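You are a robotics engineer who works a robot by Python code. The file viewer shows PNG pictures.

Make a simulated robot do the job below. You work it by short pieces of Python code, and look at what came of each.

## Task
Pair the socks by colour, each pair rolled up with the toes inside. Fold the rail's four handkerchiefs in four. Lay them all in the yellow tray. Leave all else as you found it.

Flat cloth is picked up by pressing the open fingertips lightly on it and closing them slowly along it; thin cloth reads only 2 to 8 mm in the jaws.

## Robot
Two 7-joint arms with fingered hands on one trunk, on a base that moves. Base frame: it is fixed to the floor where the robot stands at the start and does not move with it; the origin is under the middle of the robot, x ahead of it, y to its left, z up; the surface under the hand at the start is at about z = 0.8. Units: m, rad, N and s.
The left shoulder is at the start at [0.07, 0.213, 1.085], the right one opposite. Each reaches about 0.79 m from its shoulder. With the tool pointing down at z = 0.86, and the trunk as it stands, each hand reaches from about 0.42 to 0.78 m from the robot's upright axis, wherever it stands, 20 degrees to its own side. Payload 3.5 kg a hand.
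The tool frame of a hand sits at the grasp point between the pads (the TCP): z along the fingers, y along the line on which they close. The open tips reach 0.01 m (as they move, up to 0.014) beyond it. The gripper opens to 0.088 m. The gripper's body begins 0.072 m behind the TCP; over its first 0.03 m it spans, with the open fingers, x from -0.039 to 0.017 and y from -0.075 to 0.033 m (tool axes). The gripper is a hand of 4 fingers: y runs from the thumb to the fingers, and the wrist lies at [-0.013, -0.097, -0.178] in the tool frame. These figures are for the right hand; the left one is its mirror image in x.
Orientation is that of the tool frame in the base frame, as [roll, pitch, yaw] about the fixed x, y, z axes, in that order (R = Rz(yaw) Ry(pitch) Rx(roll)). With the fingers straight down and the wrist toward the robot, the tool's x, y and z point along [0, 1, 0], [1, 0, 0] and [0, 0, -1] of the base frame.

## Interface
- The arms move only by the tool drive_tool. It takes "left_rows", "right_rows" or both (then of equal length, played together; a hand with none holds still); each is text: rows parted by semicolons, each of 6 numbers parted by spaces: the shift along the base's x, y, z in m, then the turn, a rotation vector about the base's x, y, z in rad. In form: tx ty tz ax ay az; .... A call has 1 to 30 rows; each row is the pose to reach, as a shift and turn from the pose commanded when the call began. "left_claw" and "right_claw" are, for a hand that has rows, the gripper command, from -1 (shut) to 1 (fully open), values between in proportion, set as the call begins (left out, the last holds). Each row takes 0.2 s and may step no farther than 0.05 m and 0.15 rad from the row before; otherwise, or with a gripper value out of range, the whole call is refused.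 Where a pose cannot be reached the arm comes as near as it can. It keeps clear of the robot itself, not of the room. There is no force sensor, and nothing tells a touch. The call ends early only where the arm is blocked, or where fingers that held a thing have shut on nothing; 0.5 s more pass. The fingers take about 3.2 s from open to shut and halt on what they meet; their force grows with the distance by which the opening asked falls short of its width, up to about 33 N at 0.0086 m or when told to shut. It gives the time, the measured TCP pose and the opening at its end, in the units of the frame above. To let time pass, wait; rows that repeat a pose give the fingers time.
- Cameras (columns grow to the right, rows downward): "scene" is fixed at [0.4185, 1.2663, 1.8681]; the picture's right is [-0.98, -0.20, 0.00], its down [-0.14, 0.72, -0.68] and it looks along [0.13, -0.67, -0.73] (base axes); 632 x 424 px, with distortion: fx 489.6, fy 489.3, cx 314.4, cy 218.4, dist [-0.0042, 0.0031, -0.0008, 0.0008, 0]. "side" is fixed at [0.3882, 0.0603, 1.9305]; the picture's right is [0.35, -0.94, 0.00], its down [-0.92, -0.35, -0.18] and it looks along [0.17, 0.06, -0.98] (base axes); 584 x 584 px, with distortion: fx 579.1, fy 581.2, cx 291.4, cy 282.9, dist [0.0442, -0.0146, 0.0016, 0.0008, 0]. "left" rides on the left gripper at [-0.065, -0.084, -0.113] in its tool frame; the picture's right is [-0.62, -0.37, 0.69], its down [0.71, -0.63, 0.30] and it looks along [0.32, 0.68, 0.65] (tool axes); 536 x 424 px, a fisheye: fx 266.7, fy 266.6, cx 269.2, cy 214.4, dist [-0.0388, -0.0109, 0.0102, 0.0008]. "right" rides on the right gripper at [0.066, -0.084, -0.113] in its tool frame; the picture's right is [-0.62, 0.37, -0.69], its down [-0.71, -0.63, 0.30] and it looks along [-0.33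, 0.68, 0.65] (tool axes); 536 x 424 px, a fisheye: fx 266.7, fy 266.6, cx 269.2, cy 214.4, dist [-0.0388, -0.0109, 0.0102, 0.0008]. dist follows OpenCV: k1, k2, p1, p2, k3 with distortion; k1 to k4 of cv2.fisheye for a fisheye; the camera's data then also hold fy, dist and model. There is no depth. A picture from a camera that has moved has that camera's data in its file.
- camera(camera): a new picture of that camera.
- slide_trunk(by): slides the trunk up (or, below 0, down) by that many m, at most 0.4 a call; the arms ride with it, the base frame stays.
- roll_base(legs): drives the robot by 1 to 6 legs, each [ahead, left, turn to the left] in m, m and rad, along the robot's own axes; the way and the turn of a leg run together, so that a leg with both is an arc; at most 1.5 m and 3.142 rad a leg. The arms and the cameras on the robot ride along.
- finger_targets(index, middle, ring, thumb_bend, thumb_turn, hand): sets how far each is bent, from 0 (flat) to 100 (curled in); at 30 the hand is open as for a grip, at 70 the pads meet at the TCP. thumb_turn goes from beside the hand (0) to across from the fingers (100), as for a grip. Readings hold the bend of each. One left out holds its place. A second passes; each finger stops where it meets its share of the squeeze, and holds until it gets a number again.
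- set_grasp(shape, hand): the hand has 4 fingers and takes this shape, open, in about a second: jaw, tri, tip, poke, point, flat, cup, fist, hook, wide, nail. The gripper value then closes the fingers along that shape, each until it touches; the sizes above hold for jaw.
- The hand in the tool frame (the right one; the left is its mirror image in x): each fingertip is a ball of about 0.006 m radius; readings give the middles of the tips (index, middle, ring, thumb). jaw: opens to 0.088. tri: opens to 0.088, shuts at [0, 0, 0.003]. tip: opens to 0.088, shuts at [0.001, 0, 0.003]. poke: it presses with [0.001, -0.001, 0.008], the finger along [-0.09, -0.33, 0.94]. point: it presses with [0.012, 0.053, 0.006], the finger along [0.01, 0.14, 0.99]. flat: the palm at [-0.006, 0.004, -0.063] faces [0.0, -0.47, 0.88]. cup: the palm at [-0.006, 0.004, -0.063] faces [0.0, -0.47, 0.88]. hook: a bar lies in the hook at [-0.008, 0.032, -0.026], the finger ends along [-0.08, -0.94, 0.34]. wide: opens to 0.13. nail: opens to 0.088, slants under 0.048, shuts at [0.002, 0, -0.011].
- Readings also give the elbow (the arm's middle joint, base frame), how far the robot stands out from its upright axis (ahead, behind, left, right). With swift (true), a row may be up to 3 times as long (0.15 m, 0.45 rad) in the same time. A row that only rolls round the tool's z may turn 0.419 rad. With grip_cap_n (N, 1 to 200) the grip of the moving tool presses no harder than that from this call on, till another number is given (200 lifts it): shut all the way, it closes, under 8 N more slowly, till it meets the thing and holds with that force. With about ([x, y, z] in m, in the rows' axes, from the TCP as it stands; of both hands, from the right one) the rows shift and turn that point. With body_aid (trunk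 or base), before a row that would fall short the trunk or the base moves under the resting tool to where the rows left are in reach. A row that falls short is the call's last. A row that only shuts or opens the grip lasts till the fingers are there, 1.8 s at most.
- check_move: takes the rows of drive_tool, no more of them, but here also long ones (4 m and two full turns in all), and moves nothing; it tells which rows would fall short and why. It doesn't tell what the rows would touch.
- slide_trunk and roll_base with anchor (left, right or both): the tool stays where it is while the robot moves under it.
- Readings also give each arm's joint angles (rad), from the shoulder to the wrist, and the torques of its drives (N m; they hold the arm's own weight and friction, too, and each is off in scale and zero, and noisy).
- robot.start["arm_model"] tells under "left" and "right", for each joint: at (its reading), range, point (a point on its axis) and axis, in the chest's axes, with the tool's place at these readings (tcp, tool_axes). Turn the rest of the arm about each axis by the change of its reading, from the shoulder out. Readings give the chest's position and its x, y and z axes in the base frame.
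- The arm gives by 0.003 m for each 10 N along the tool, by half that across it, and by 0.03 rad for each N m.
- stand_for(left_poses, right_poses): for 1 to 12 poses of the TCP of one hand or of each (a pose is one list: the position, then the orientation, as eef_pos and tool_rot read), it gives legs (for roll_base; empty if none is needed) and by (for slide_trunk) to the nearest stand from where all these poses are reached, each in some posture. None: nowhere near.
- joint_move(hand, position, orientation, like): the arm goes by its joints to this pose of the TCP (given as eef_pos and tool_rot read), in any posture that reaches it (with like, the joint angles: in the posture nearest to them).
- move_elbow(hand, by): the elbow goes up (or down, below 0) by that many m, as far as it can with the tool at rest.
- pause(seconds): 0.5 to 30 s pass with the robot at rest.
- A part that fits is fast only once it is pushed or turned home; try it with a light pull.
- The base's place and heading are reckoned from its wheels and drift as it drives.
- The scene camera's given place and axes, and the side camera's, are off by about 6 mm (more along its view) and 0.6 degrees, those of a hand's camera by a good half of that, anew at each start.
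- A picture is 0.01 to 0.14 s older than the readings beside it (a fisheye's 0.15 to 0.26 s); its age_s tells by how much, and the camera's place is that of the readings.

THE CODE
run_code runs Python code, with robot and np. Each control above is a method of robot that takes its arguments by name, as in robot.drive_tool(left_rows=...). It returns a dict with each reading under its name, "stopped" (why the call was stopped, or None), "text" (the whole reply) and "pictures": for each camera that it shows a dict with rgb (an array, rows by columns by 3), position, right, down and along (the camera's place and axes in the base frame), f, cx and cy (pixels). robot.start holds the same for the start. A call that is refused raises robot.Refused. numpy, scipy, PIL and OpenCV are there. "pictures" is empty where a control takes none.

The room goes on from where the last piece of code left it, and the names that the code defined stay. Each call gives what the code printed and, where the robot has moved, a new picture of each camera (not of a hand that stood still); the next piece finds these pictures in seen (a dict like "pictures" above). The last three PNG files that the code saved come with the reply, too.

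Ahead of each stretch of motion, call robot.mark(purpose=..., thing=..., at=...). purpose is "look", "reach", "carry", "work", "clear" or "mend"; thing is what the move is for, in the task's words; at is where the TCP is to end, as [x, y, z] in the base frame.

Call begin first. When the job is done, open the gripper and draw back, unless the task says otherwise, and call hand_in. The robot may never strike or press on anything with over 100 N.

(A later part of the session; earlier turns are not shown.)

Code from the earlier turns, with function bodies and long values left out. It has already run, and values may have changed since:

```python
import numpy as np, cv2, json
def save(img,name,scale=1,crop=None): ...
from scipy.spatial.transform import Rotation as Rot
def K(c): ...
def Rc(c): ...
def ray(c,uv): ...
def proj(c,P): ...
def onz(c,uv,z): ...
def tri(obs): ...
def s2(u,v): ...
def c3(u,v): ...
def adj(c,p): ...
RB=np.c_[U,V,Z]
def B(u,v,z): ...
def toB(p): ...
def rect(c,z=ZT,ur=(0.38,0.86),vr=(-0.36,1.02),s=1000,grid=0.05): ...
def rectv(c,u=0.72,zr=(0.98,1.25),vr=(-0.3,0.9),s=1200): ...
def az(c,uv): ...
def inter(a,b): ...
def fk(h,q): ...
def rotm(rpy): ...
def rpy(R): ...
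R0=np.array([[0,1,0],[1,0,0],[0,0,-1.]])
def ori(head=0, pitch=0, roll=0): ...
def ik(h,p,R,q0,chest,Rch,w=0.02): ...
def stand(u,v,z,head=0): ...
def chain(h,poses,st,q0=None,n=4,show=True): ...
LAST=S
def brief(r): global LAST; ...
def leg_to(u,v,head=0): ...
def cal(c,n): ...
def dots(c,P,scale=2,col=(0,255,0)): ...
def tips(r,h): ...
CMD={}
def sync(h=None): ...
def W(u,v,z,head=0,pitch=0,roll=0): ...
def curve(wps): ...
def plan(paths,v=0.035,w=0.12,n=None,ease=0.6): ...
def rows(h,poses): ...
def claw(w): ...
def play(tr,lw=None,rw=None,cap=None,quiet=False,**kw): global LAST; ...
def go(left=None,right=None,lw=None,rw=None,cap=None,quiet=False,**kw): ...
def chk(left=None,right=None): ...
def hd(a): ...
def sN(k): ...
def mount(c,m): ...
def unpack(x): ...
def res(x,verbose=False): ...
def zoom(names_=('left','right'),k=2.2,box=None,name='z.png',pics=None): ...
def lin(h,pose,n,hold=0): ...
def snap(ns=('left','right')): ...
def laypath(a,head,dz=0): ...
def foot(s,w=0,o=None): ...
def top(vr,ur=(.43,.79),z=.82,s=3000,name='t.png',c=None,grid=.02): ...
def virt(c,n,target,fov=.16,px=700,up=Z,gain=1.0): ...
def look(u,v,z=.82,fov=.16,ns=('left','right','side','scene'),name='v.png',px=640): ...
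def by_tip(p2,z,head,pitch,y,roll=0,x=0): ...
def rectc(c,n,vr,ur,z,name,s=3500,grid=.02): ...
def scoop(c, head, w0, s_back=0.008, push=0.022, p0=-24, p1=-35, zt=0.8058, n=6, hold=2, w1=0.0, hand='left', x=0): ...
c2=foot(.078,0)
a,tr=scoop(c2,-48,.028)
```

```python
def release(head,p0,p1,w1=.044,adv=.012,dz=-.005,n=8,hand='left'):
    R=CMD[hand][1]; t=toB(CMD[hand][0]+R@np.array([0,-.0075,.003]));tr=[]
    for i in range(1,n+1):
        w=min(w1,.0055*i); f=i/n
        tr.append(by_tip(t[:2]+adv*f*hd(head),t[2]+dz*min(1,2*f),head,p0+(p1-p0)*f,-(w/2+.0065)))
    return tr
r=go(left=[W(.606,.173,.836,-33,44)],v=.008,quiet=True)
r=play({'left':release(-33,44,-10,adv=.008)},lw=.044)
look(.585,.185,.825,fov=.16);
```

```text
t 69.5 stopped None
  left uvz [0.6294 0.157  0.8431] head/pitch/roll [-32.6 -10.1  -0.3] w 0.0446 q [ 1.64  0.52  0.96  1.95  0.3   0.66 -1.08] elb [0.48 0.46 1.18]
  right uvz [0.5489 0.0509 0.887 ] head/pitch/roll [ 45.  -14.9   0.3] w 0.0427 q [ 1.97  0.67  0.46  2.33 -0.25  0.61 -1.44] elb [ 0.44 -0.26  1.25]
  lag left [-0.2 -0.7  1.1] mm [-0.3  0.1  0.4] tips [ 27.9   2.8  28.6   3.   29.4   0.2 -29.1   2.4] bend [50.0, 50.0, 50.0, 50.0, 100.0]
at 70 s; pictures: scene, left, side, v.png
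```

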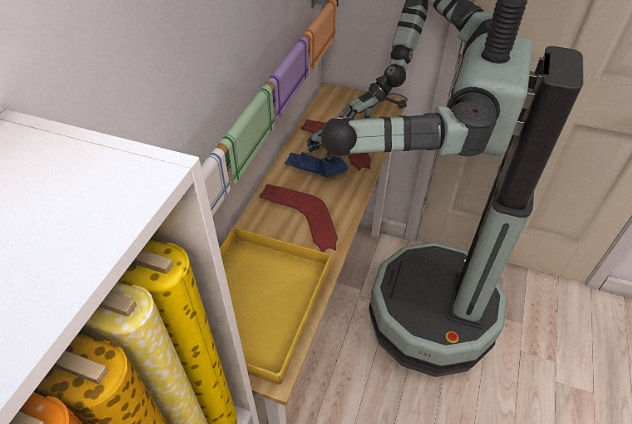

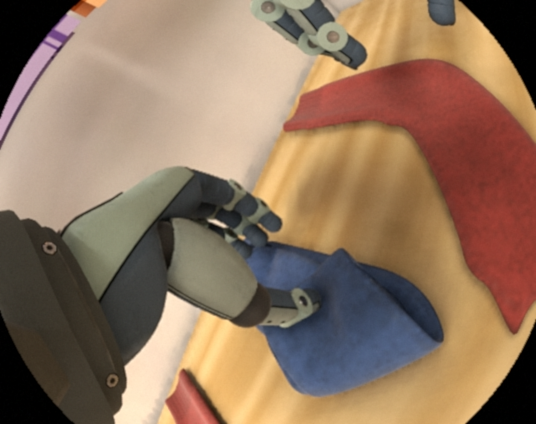

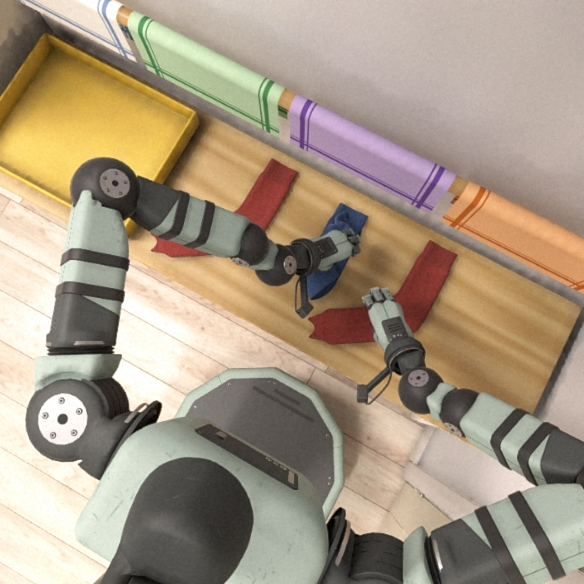

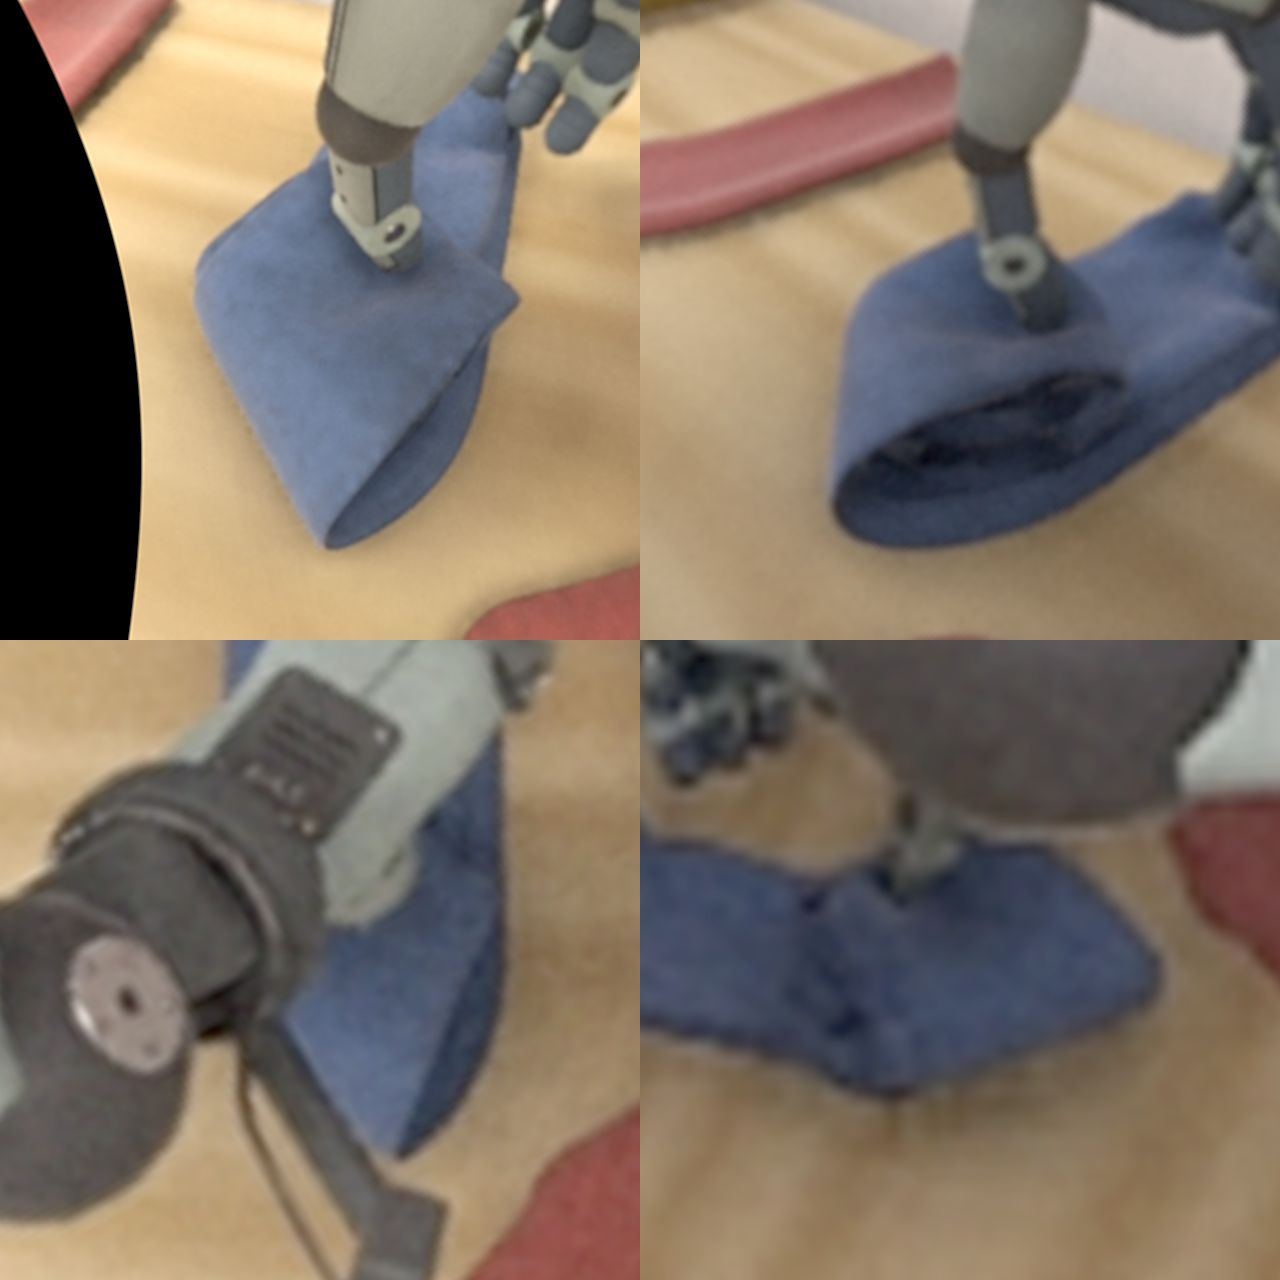

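```python
r=go(left=[W(.618,.163,.866,-31,-8),W(.590,.182,.862,-28,-5)],lw=.0877,v=.008,n=8)
p=look(.585,.185,.82,fov=.18);
rectc(p['left'],'left',(.10,.28),(.50,.70),.815,'t.png',s=4000)
```

```text
t 75.7 stopped None
  left uvz [0.5893 0.1806 0.8633] head/pitch/roll [-27.8  -4.9  -0.3] w 0.0875 q [ 1.73  0.56  1.    2.13  0.59  0.72 -0.78] elb [0.47 0.47 1.2 ]
  right uvz [0.5486 0.0509 0.8869] head/pitch/roll [ 45.  -14.9   0.4] w 0.0427 q [ 1.97  0.67  0.46  2.32 -0.25  0.61 -1.44] elb [ 0.44 -0.26  1.25]
  lag left [-0.7 -1.4  1.3] mm [-0.2  0.2  0.2] tips [ 48.2   1.8  48.9   2.8  49.9   0.5 -50.8   1.2] bend [30.0, 30.0, 30.0, 30.0, 97.0]
at 76 s; pictures: scene, left, side, v.png, t.png
```

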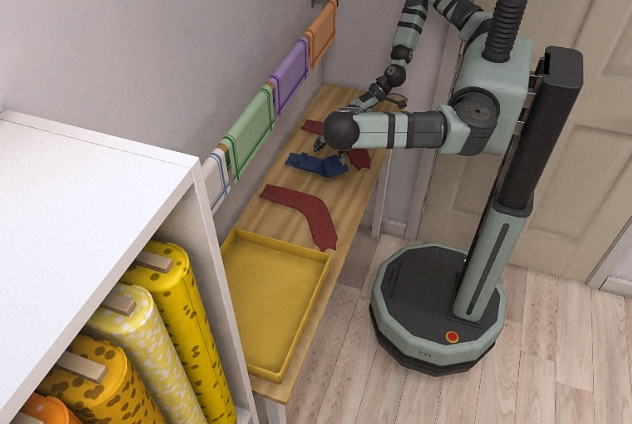

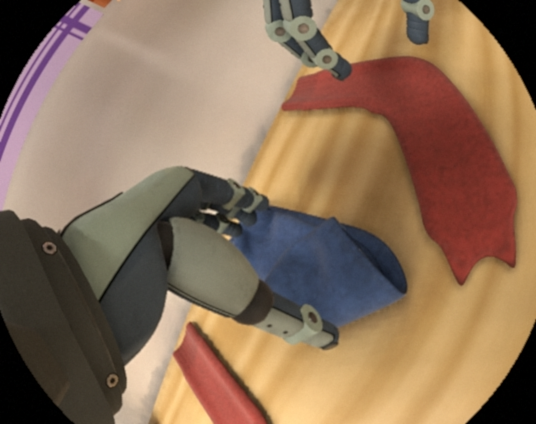

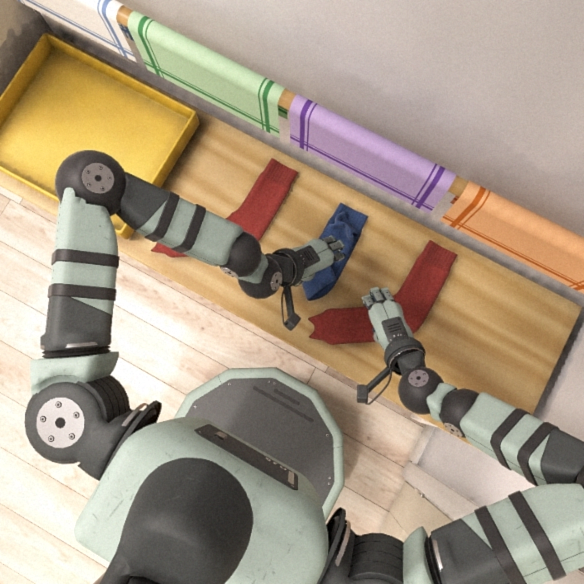

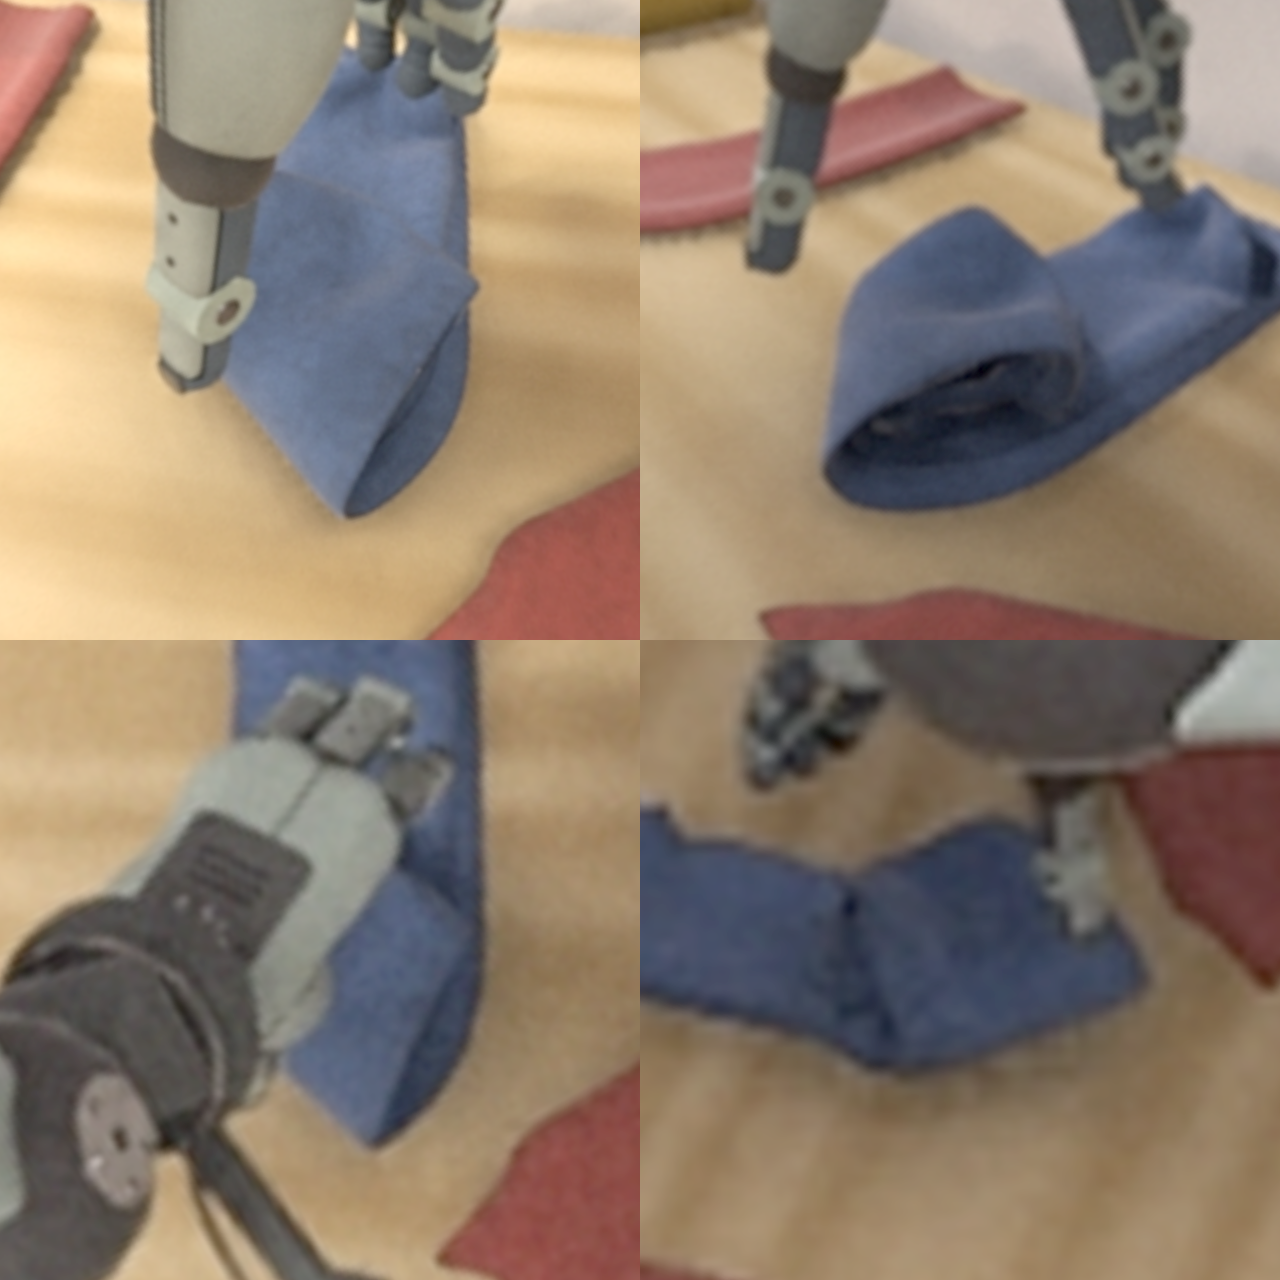

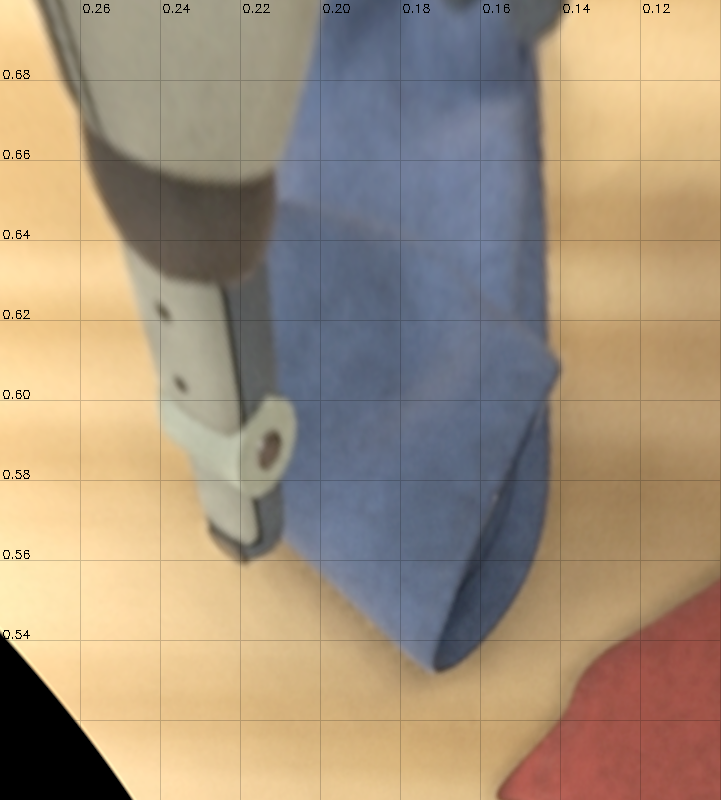

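```python
def span(t2,zt,zf,head,w,x=0):
    # pose with the thumb tip at (t2,zt) and the finger tips at height zf, opening w
    d=w+.013; th=-np.degrees(np.arcsin(np.clip((zf-zt)/d,-.9,.9)))
    return by_tip(t2,zt,head,th,-d/2,x=x)
robot.mark(purpose='work',thing='blue socks, roll from the toes',at=B(.575,.187,.82).tolist())
t2=np.array([.547,.201])
r=go(left=[span(t2,.812,.8215,-28,.0877)],v=.014,quiet=True)
tr=[span(t2+hd(-28)*.008*min(1,i/9),.812,.8215,-28,max(.036,.0877-.0055*i)) for i in range(1,11)]
r=play({'left':tr},lw=.036)
look(.585,.185,.825,fov=.16);
```

```text
t 79.5 stopped None
  left uvz [0.5747 0.1851 0.8205] head/pitch/roll [-27.7 -11.1   0.1] w 0.0165 q [ 1.57  0.62  0.86  2.14  0.11  0.92 -1.19] elb [0.46 0.49 1.16]
  right uvz [0.5489 0.0509 0.8869] head/pitch/roll [ 45.  -14.9   0.3] w 0.0427 q [ 1.97  0.67  0.46  2.33 -0.25  0.61 -1.44] elb [ 0.44 -0.26  1.25]
  lag left [-0.  -1.1  0.8] mm [0.1 0.  0.3] tips [ 11.    2.5  13.9   3.1   8.1   0.5 -14.5   2.4] bend [65.0, 63.0, 68.0, 62.0, 100.0]
at 79 s; pictures: scene, left, side, v.png
```

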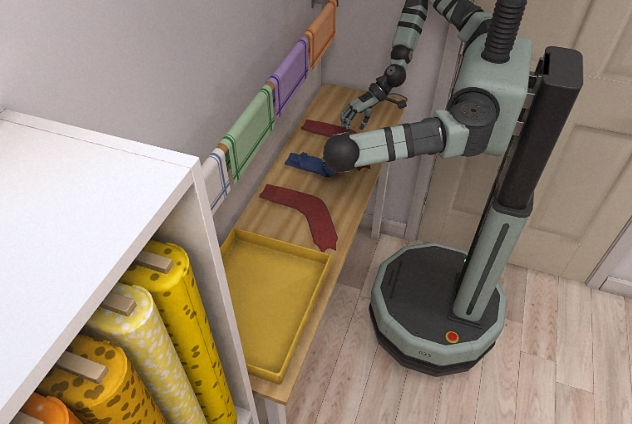

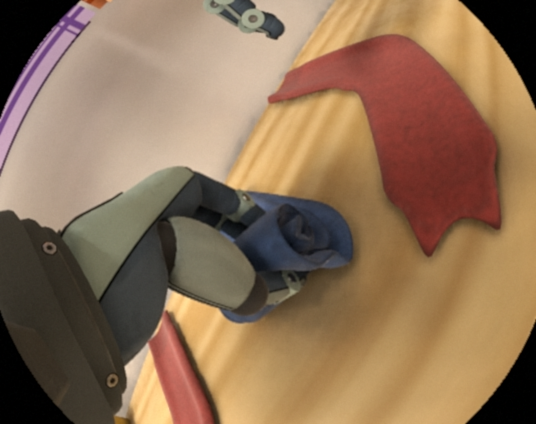

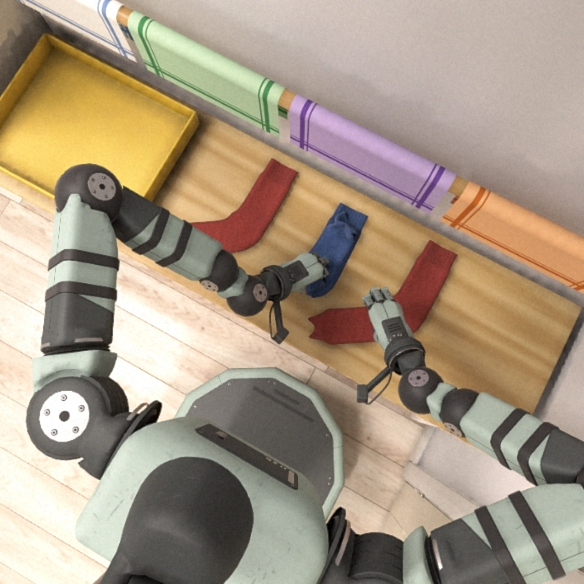

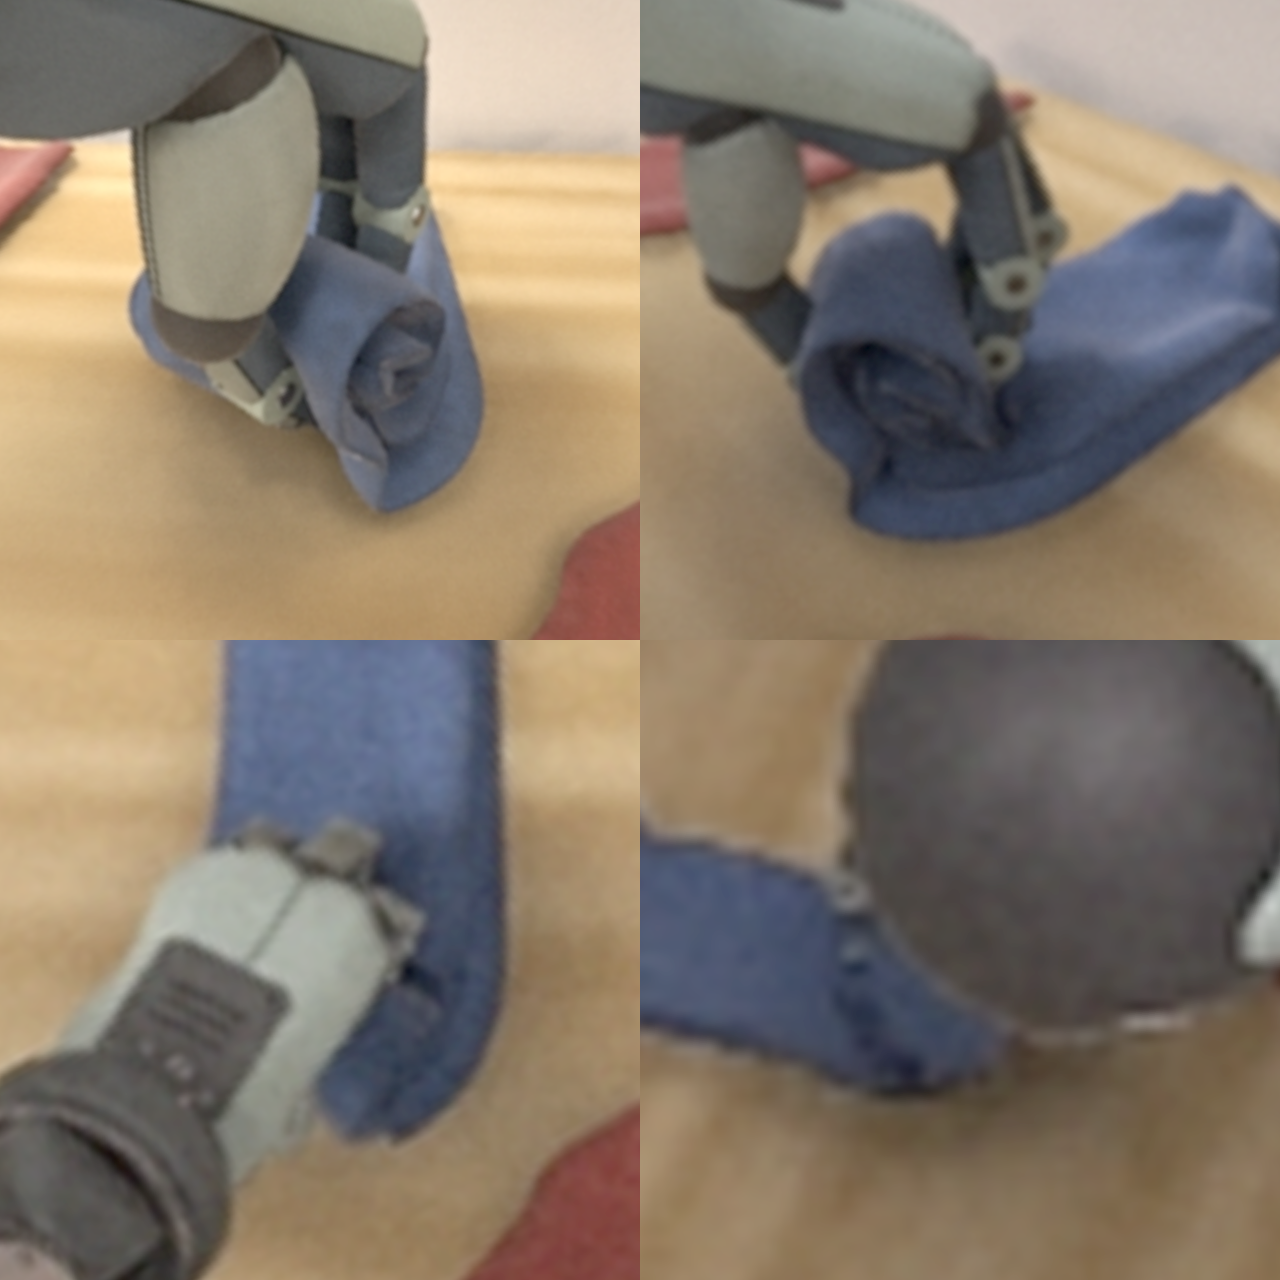

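```python
wp=[W(.578,.184,.838,-22,12),W(.580,.182,.843,-16,36),W(.580,.181,.836,-12,54)]
chk(left=wp)
r=go(left=wp,v=.012,w=.11)
look(.595,.18,.83,fov=.16);
```

```text
every row is in reach
left fingertips at the last pose, as now bent (base frame): [[0.602, 0.09, 0.826], [0.608, 0.103, 0.824], [0.612, 0.117, 0.831], [0.59, 0.1, 0.847]]
t 82.6 stopped None
  left uvz [0.5799 0.1798 0.8371] head/pitch/roll [-12.1  54.1   0. ] w 0.0056 q [ 1.64 -0.08  0.92  0.97  1.26 -0.64 -0.76] elb [0.5  0.29 1.18]
  right uvz [0.5485 0.051  0.887 ] head/pitch/roll [ 45.  -14.9   0.3] w 0.0427 q [ 1.97  0.66  0.46  2.33 -0.25  0.61 -1.44] elb [ 0.44 -0.26  1.25]
  lag left [-0.1 -1.2  1.1] mm [ 0.   0.1 -0.1] tips [  6.8   3.9   7.6   2.9   2.2  -0.1 -11.7   3.3] bend [68.0, 68.0, 71.0, 65.0, 100.0]
at 83 s; pictures: scene, left, side, v.png
```

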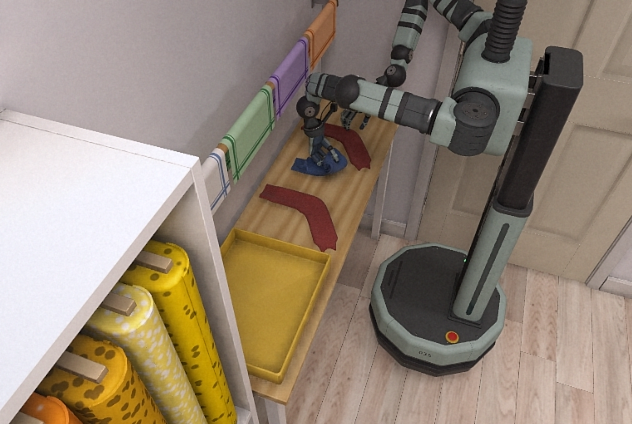

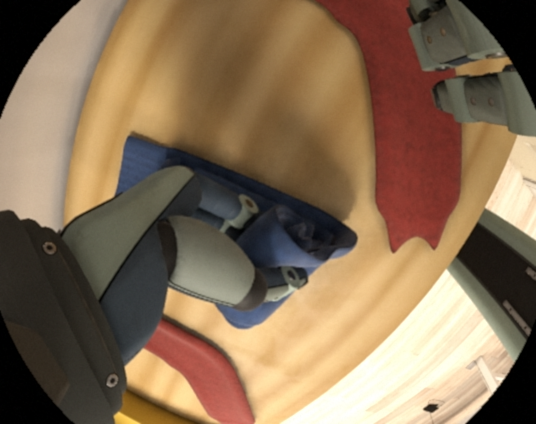

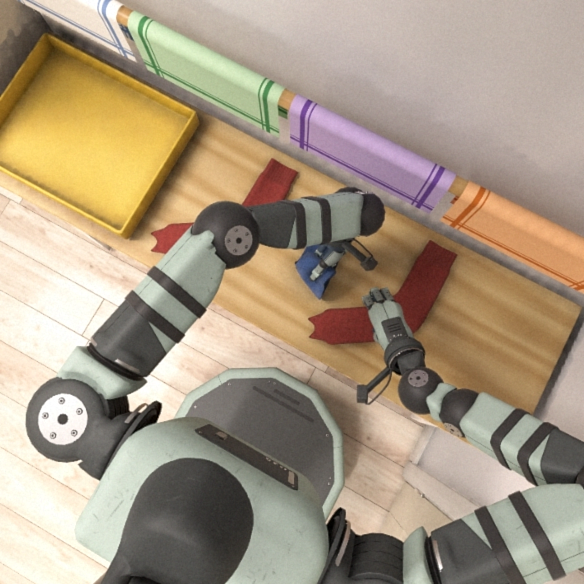

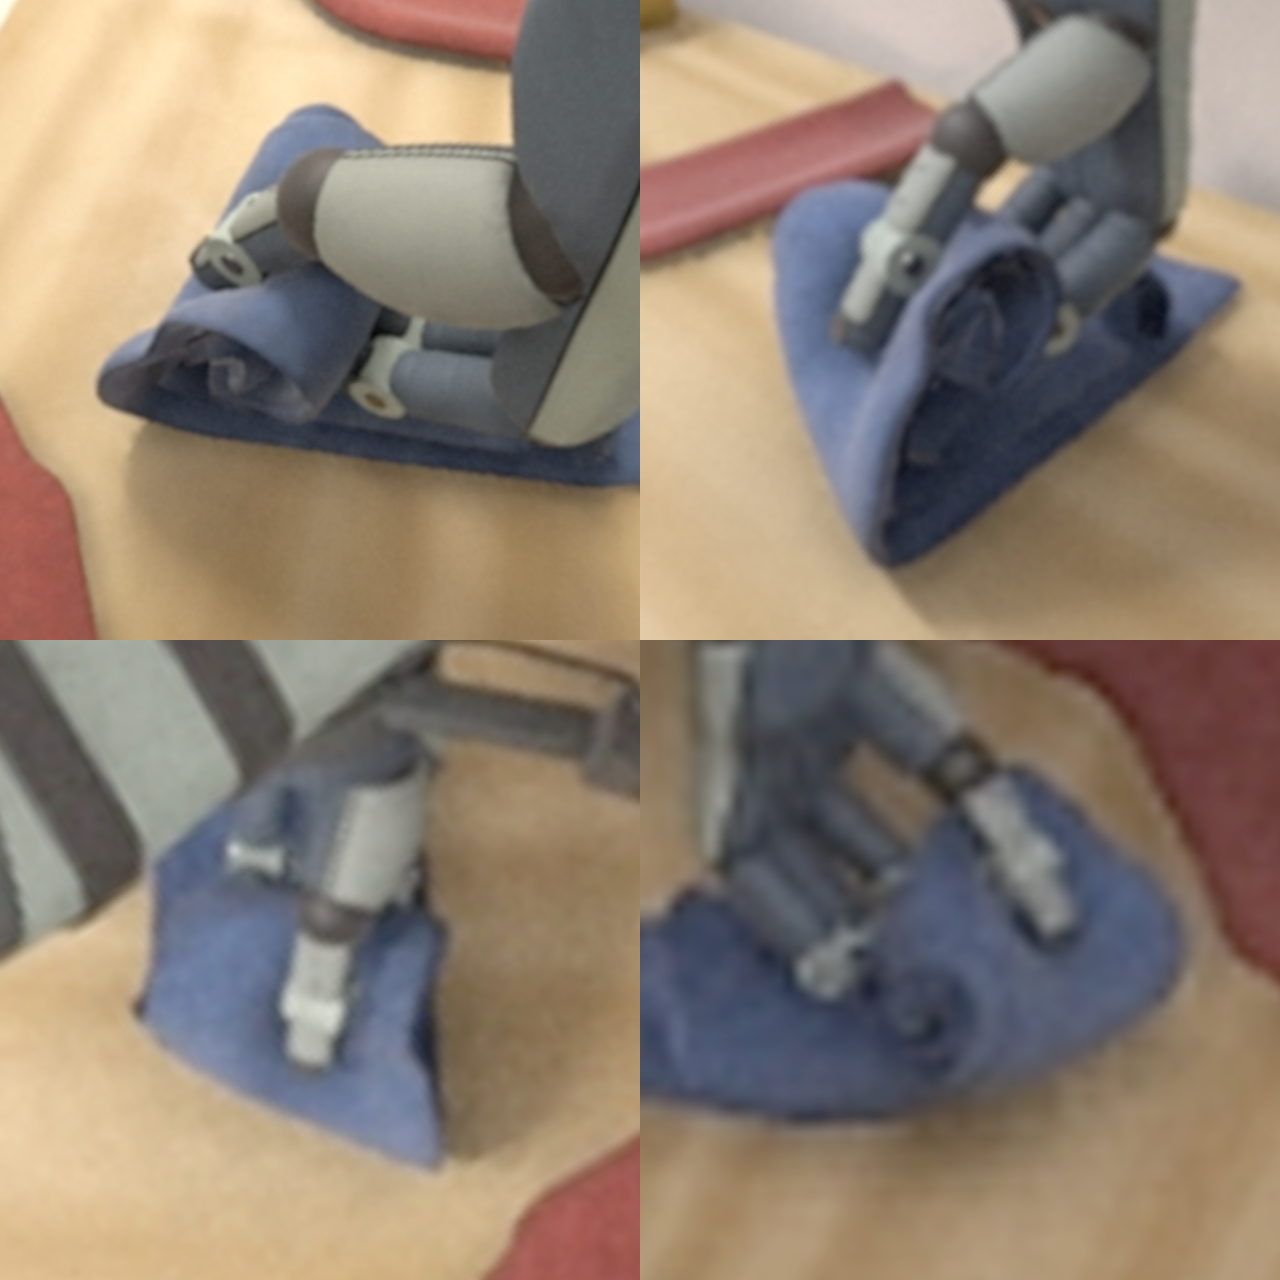

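```python
def release2(head,w1=.066,adv=.022,zt1=None,zf=.824,n=11,hand='left',rate=.0055):
    tp=toB(tips(LAST,hand)[3]);tp[2]-=.001; w0=LAST[hand+'_gripper_width']; zt1=tp[2]-.004 if zt1 is None else zt1
    th=Rot.from_matrix(RB.T@CMD[hand][1]@R0.T).as_euler('ZXY',degrees=True)[2];tr=[]
    for i in range(1,n+1):
        f=i/n; w=min(w1,w0+rate*i); d=w+.013; zt=tp[2]+(zt1-tp[2])*f
        th=max(th-8,min(th,np.degrees(np.arcsin(np.clip((zt-zf)/d,-1,1)))))
        tr.append(by_tip(tp[:2]+adv*f*hd(head),zt,head,th,-d/2))
    return tr
r=play({'left':release2(-12)},lw=.066)
print(toB(tips(r,'left')))
look(.61,.18,.83,fov=.16);
```

```text
t 85.5 stopped None
  left uvz [0.6303 0.1677 0.8357] head/pitch/roll [-12.   11.7  -0.1] w 0.0666 q [ 1.72  0.26  1.05  1.7   0.92  0.33 -0.38] elb [0.5  0.39 1.2 ]
  right uvz [0.5487 0.051  0.887 ] head/pitch/roll [ 45.  -14.9   0.3] w 0.0427 q [ 1.97  0.66  0.46  2.32 -0.25  0.61 -1.44] elb [ 0.44 -0.26  1.25]
  lag left [-0.2 -1.4  0.9] mm [-0.   0.3  0. ] tips [ 38.9   3.3  39.3   2.8  39.4  -0.1 -39.8   2.9] bend [40.0, 40.0, 40.0, 40.0, 99.0]
[[0.6659 0.1556 0.8246]
 [0.6691 0.1681 0.825 ]
 [0.6727 0.1818 0.8277]
 [0.5917 0.1763 0.8409]]
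at 86 s; pictures: scene, left, side, v.png
```

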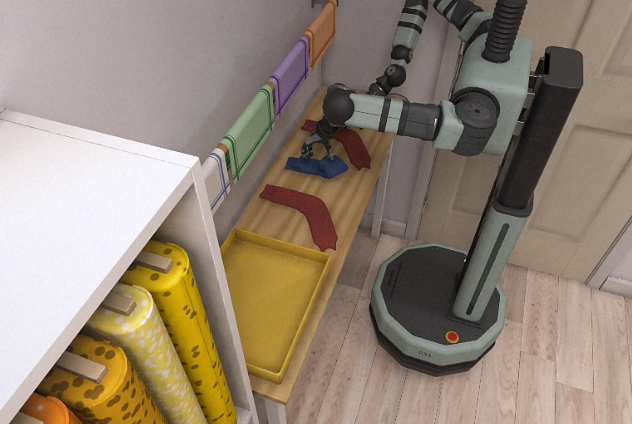

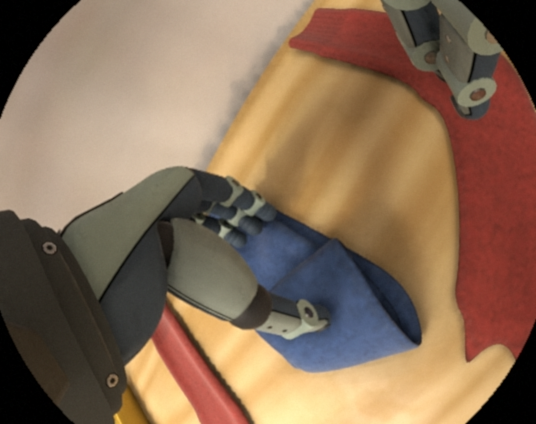

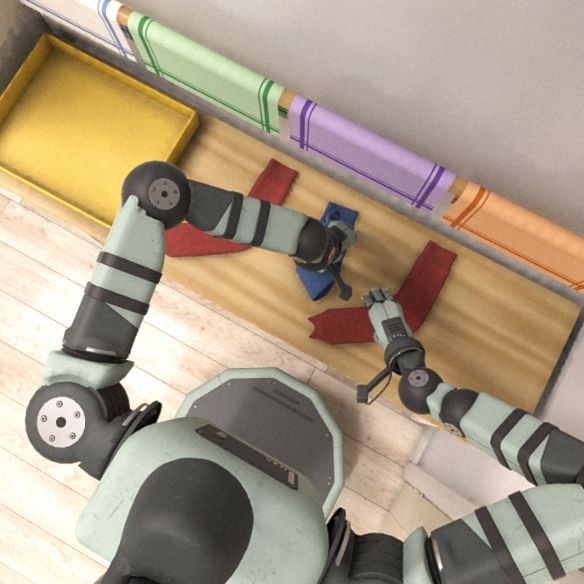

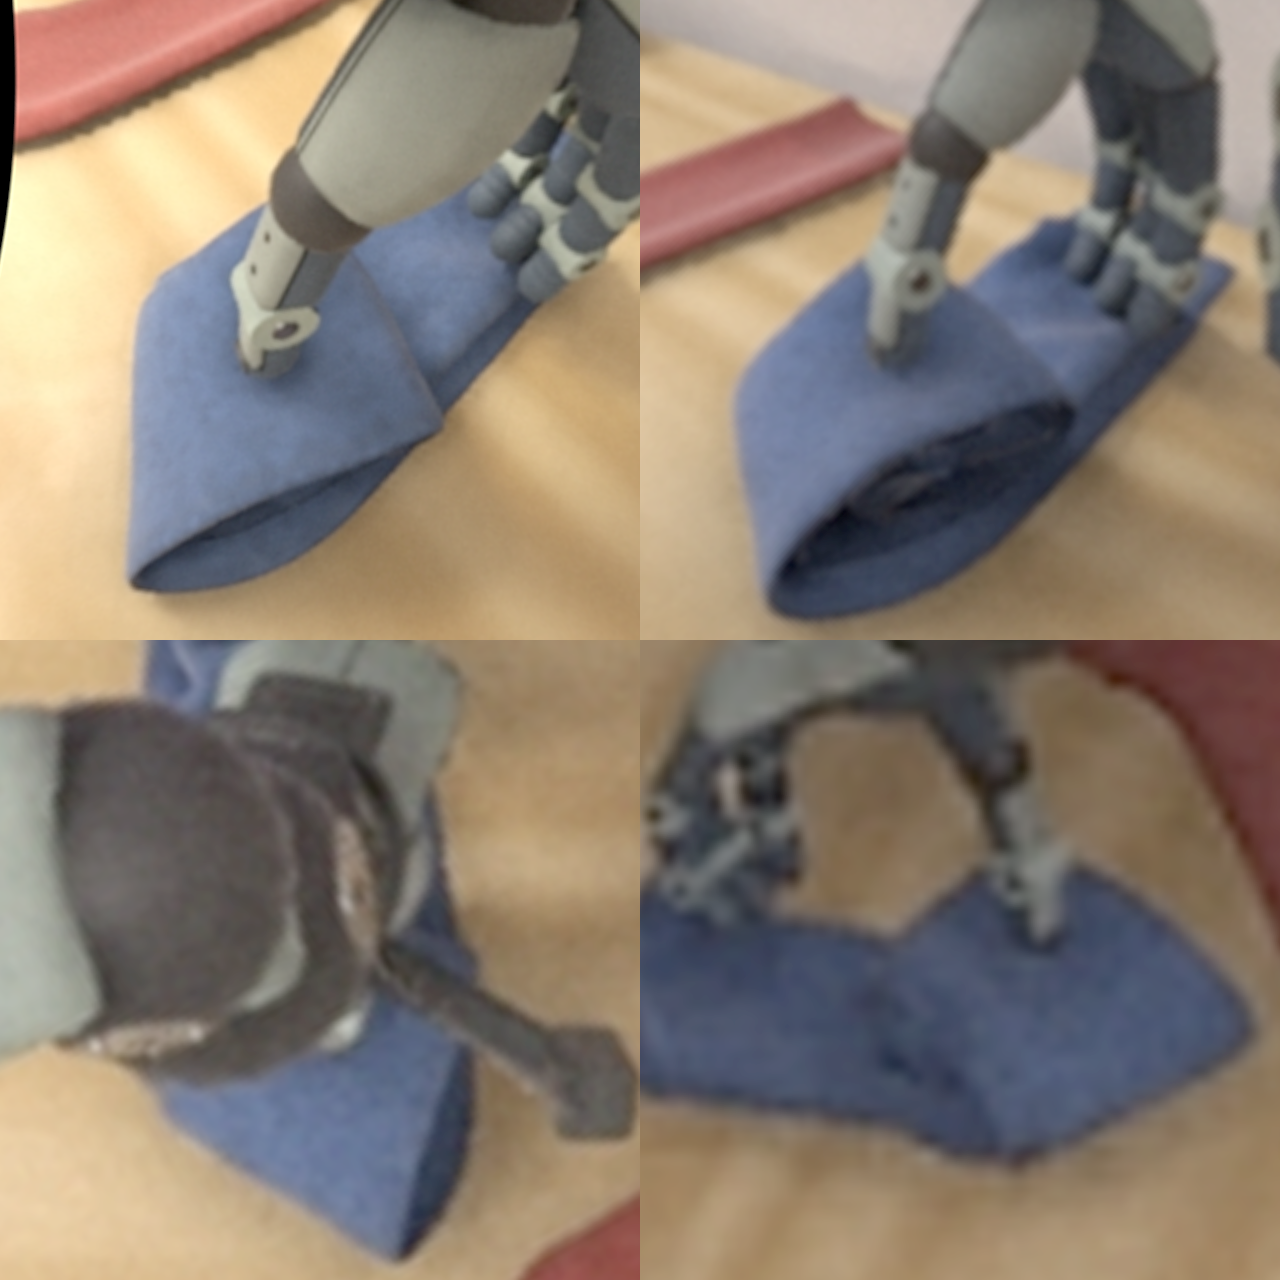

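```python
r=go(left=[W(.620,.172,.866,-18,2),by_tip((.538,.200),.852,-30,-16,-.024)],lw=.034,v=.016,w=.08)
p=look(.585,.19,.82,fov=.18);top((.10,.30),(.48,.76),z=.82,s=3200);
```

```text
t 88.0 stopped None
  left uvz [0.5567 0.1874 0.8626] head/pitch/roll [-29.8 -15.9  -0.2] w 0.0346 q [ 1.65  0.7   0.78  2.31 -0.09  0.97 -1.37] elb [0.45 0.51 1.17]
  right uvz [0.5489 0.0509 0.8869] head/pitch/roll [ 45.  -14.9   0.3] w 0.0427 q [ 1.97  0.67  0.46  2.32 -0.25  0.61 -1.44] elb [ 0.44 -0.26  1.25]
  lag left [-0.5 -1.5  1.1] mm [-0.2  0.2  0.2] tips [ 22.4   2.3  23.1   3.5  24.3   0.2 -22.2   1.9] bend [54.0, 54.0, 54.0, 53.0, 100.0]
at 88 s; pictures: scene, left, side, v.png, t.png
```

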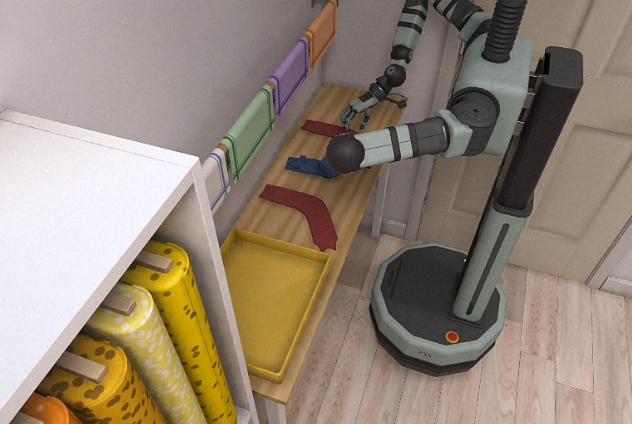

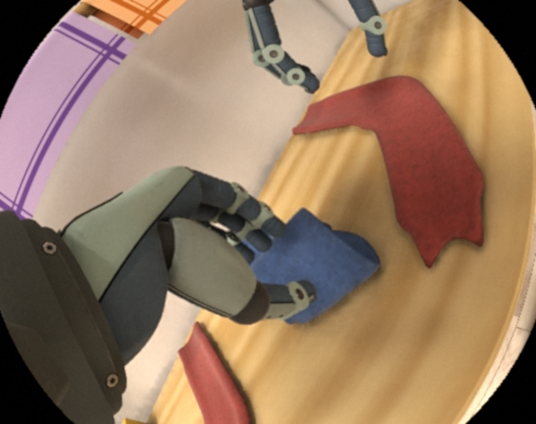

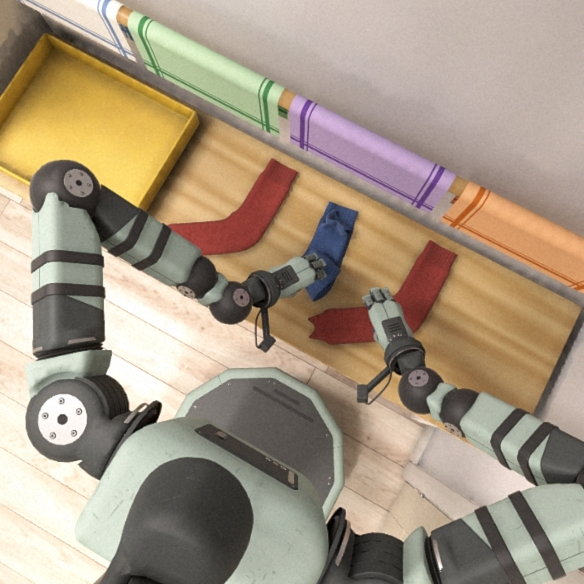

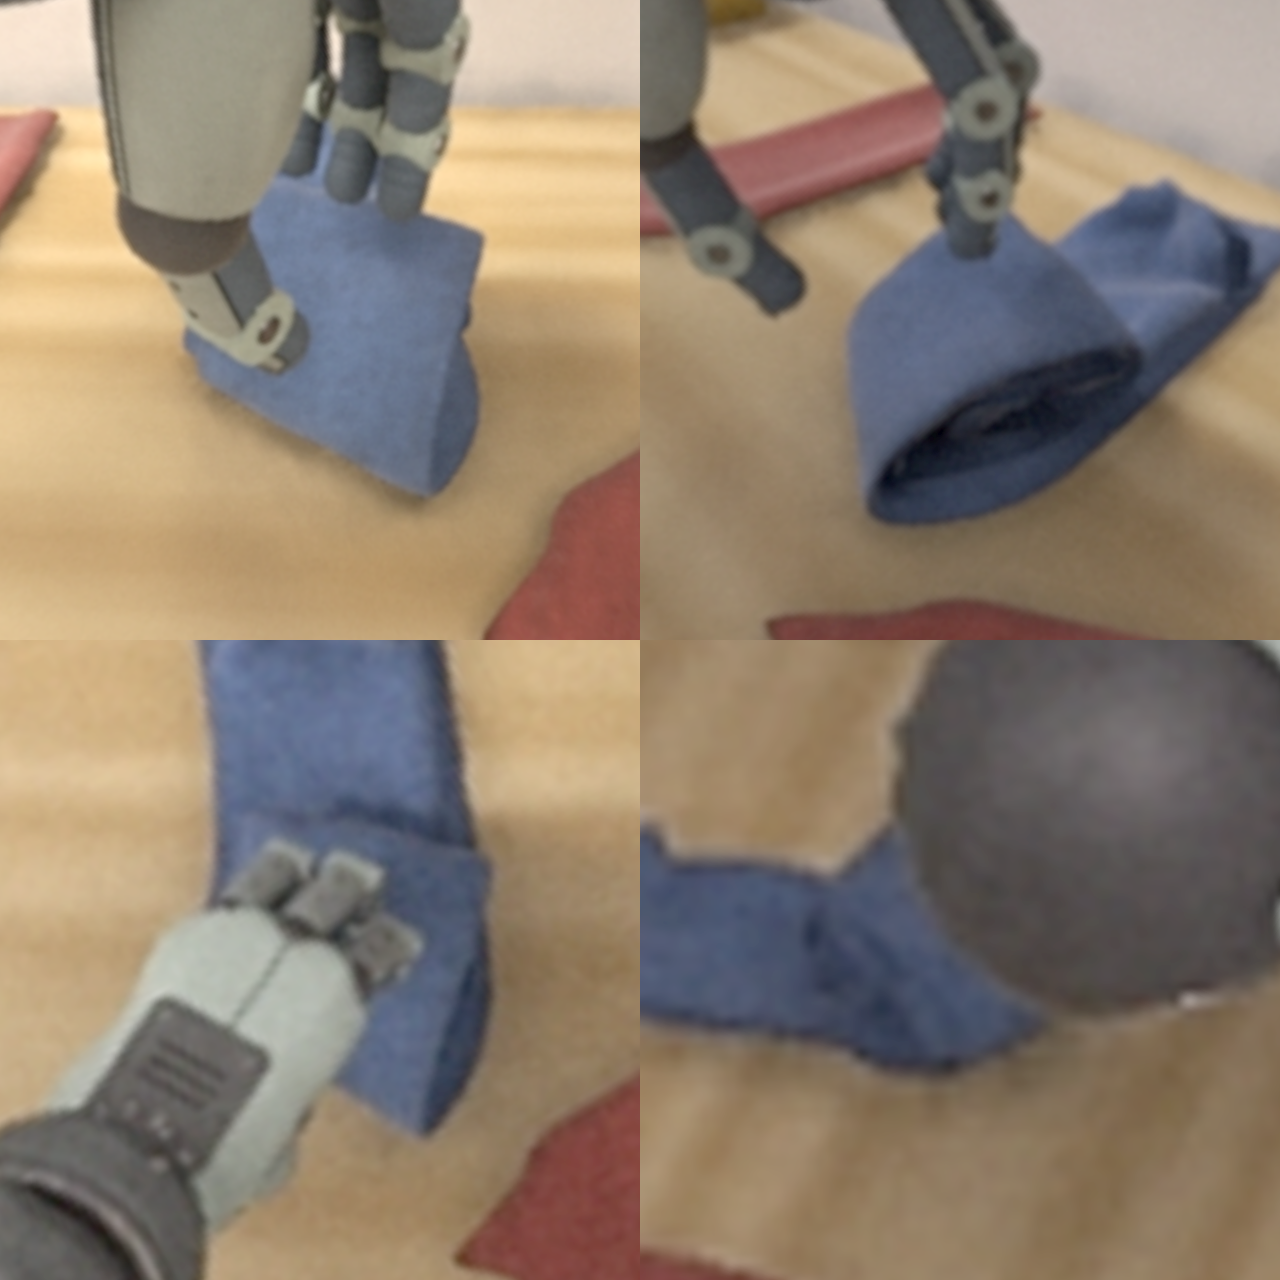

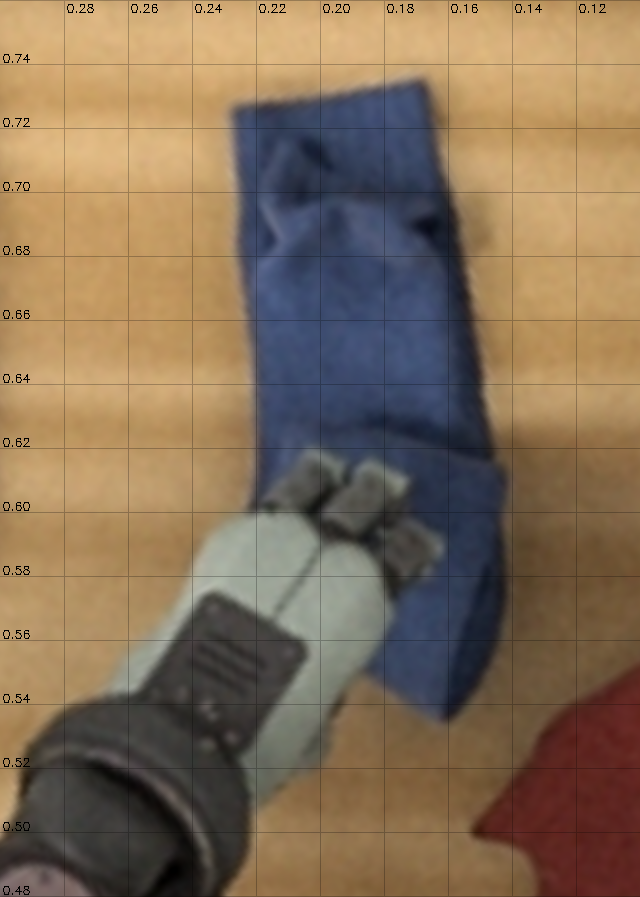

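```python
a,tr=scoop((.555,.191),-30,.034,s_back=.009,push=.025,p0=-27,p1=-35,n=7)
r=go(left=[a],v=.012,w=.07,quiet=True)
r=play({'left':tr},lw=0)
r=go(left=[W(.583,.181,.846,-24,-18),W(.606,.181,.866,-14,4)],v=.013)
look(.615,.185,.84,fov=.16);
```

```text
t 91.6 stopped None
  left uvz [0.5739 0.1789 0.8174] head/pitch/roll [-29.9 -35.4  -0.2] w 0.0 q [ 1.16  0.62  0.69  2.02 -1.19  0.68 -2.26] elb [0.43 0.49 1.06]
  right uvz [0.5488 0.0509 0.8868] head/pitch/roll [ 45.  -14.9   0.3] w 0.0427 q [ 1.97  0.66  0.46  2.32 -0.25  0.61 -1.44] elb [ 0.44 -0.26  1.25]
  lag left [ 0.5 -1.5  4.3] mm [-0.3 -0.2  0.1] tips [ 3.3  4.   3.9  4.3 -0.1  0.9 -9.9  2.3] bend [68.0, 70.0, 72.0, 67.0, 100.0]
t 93.9 stopped None
  left uvz [0.6055 0.1801 0.8668] head/pitch/roll [-13.8   3.9   0. ] w 0.0 q [ 1.66  0.43  1.24  1.97  1.08  0.59 -0.36] elb [0.49 0.43 1.19]
  right uvz [0.549  0.0512 0.887 ] head/pitch/roll [ 45.  -14.9   0.3] w 0.0427 q [ 1.97  0.67  0.46  2.33 -0.24  0.61 -1.44] elb [ 0.44 -0.26  1.25]
  lag left [-0.5 -0.9  0.8] mm [-0.  -0.1  0.2] tips [ 3.   3.6  1.5  4.4 -2.   0.4 -9.9  2.3] bend [68.0, 71.0, 72.0, 68.0, 100.0]
at 94 s; pictures: scene, left, side, v.png
```

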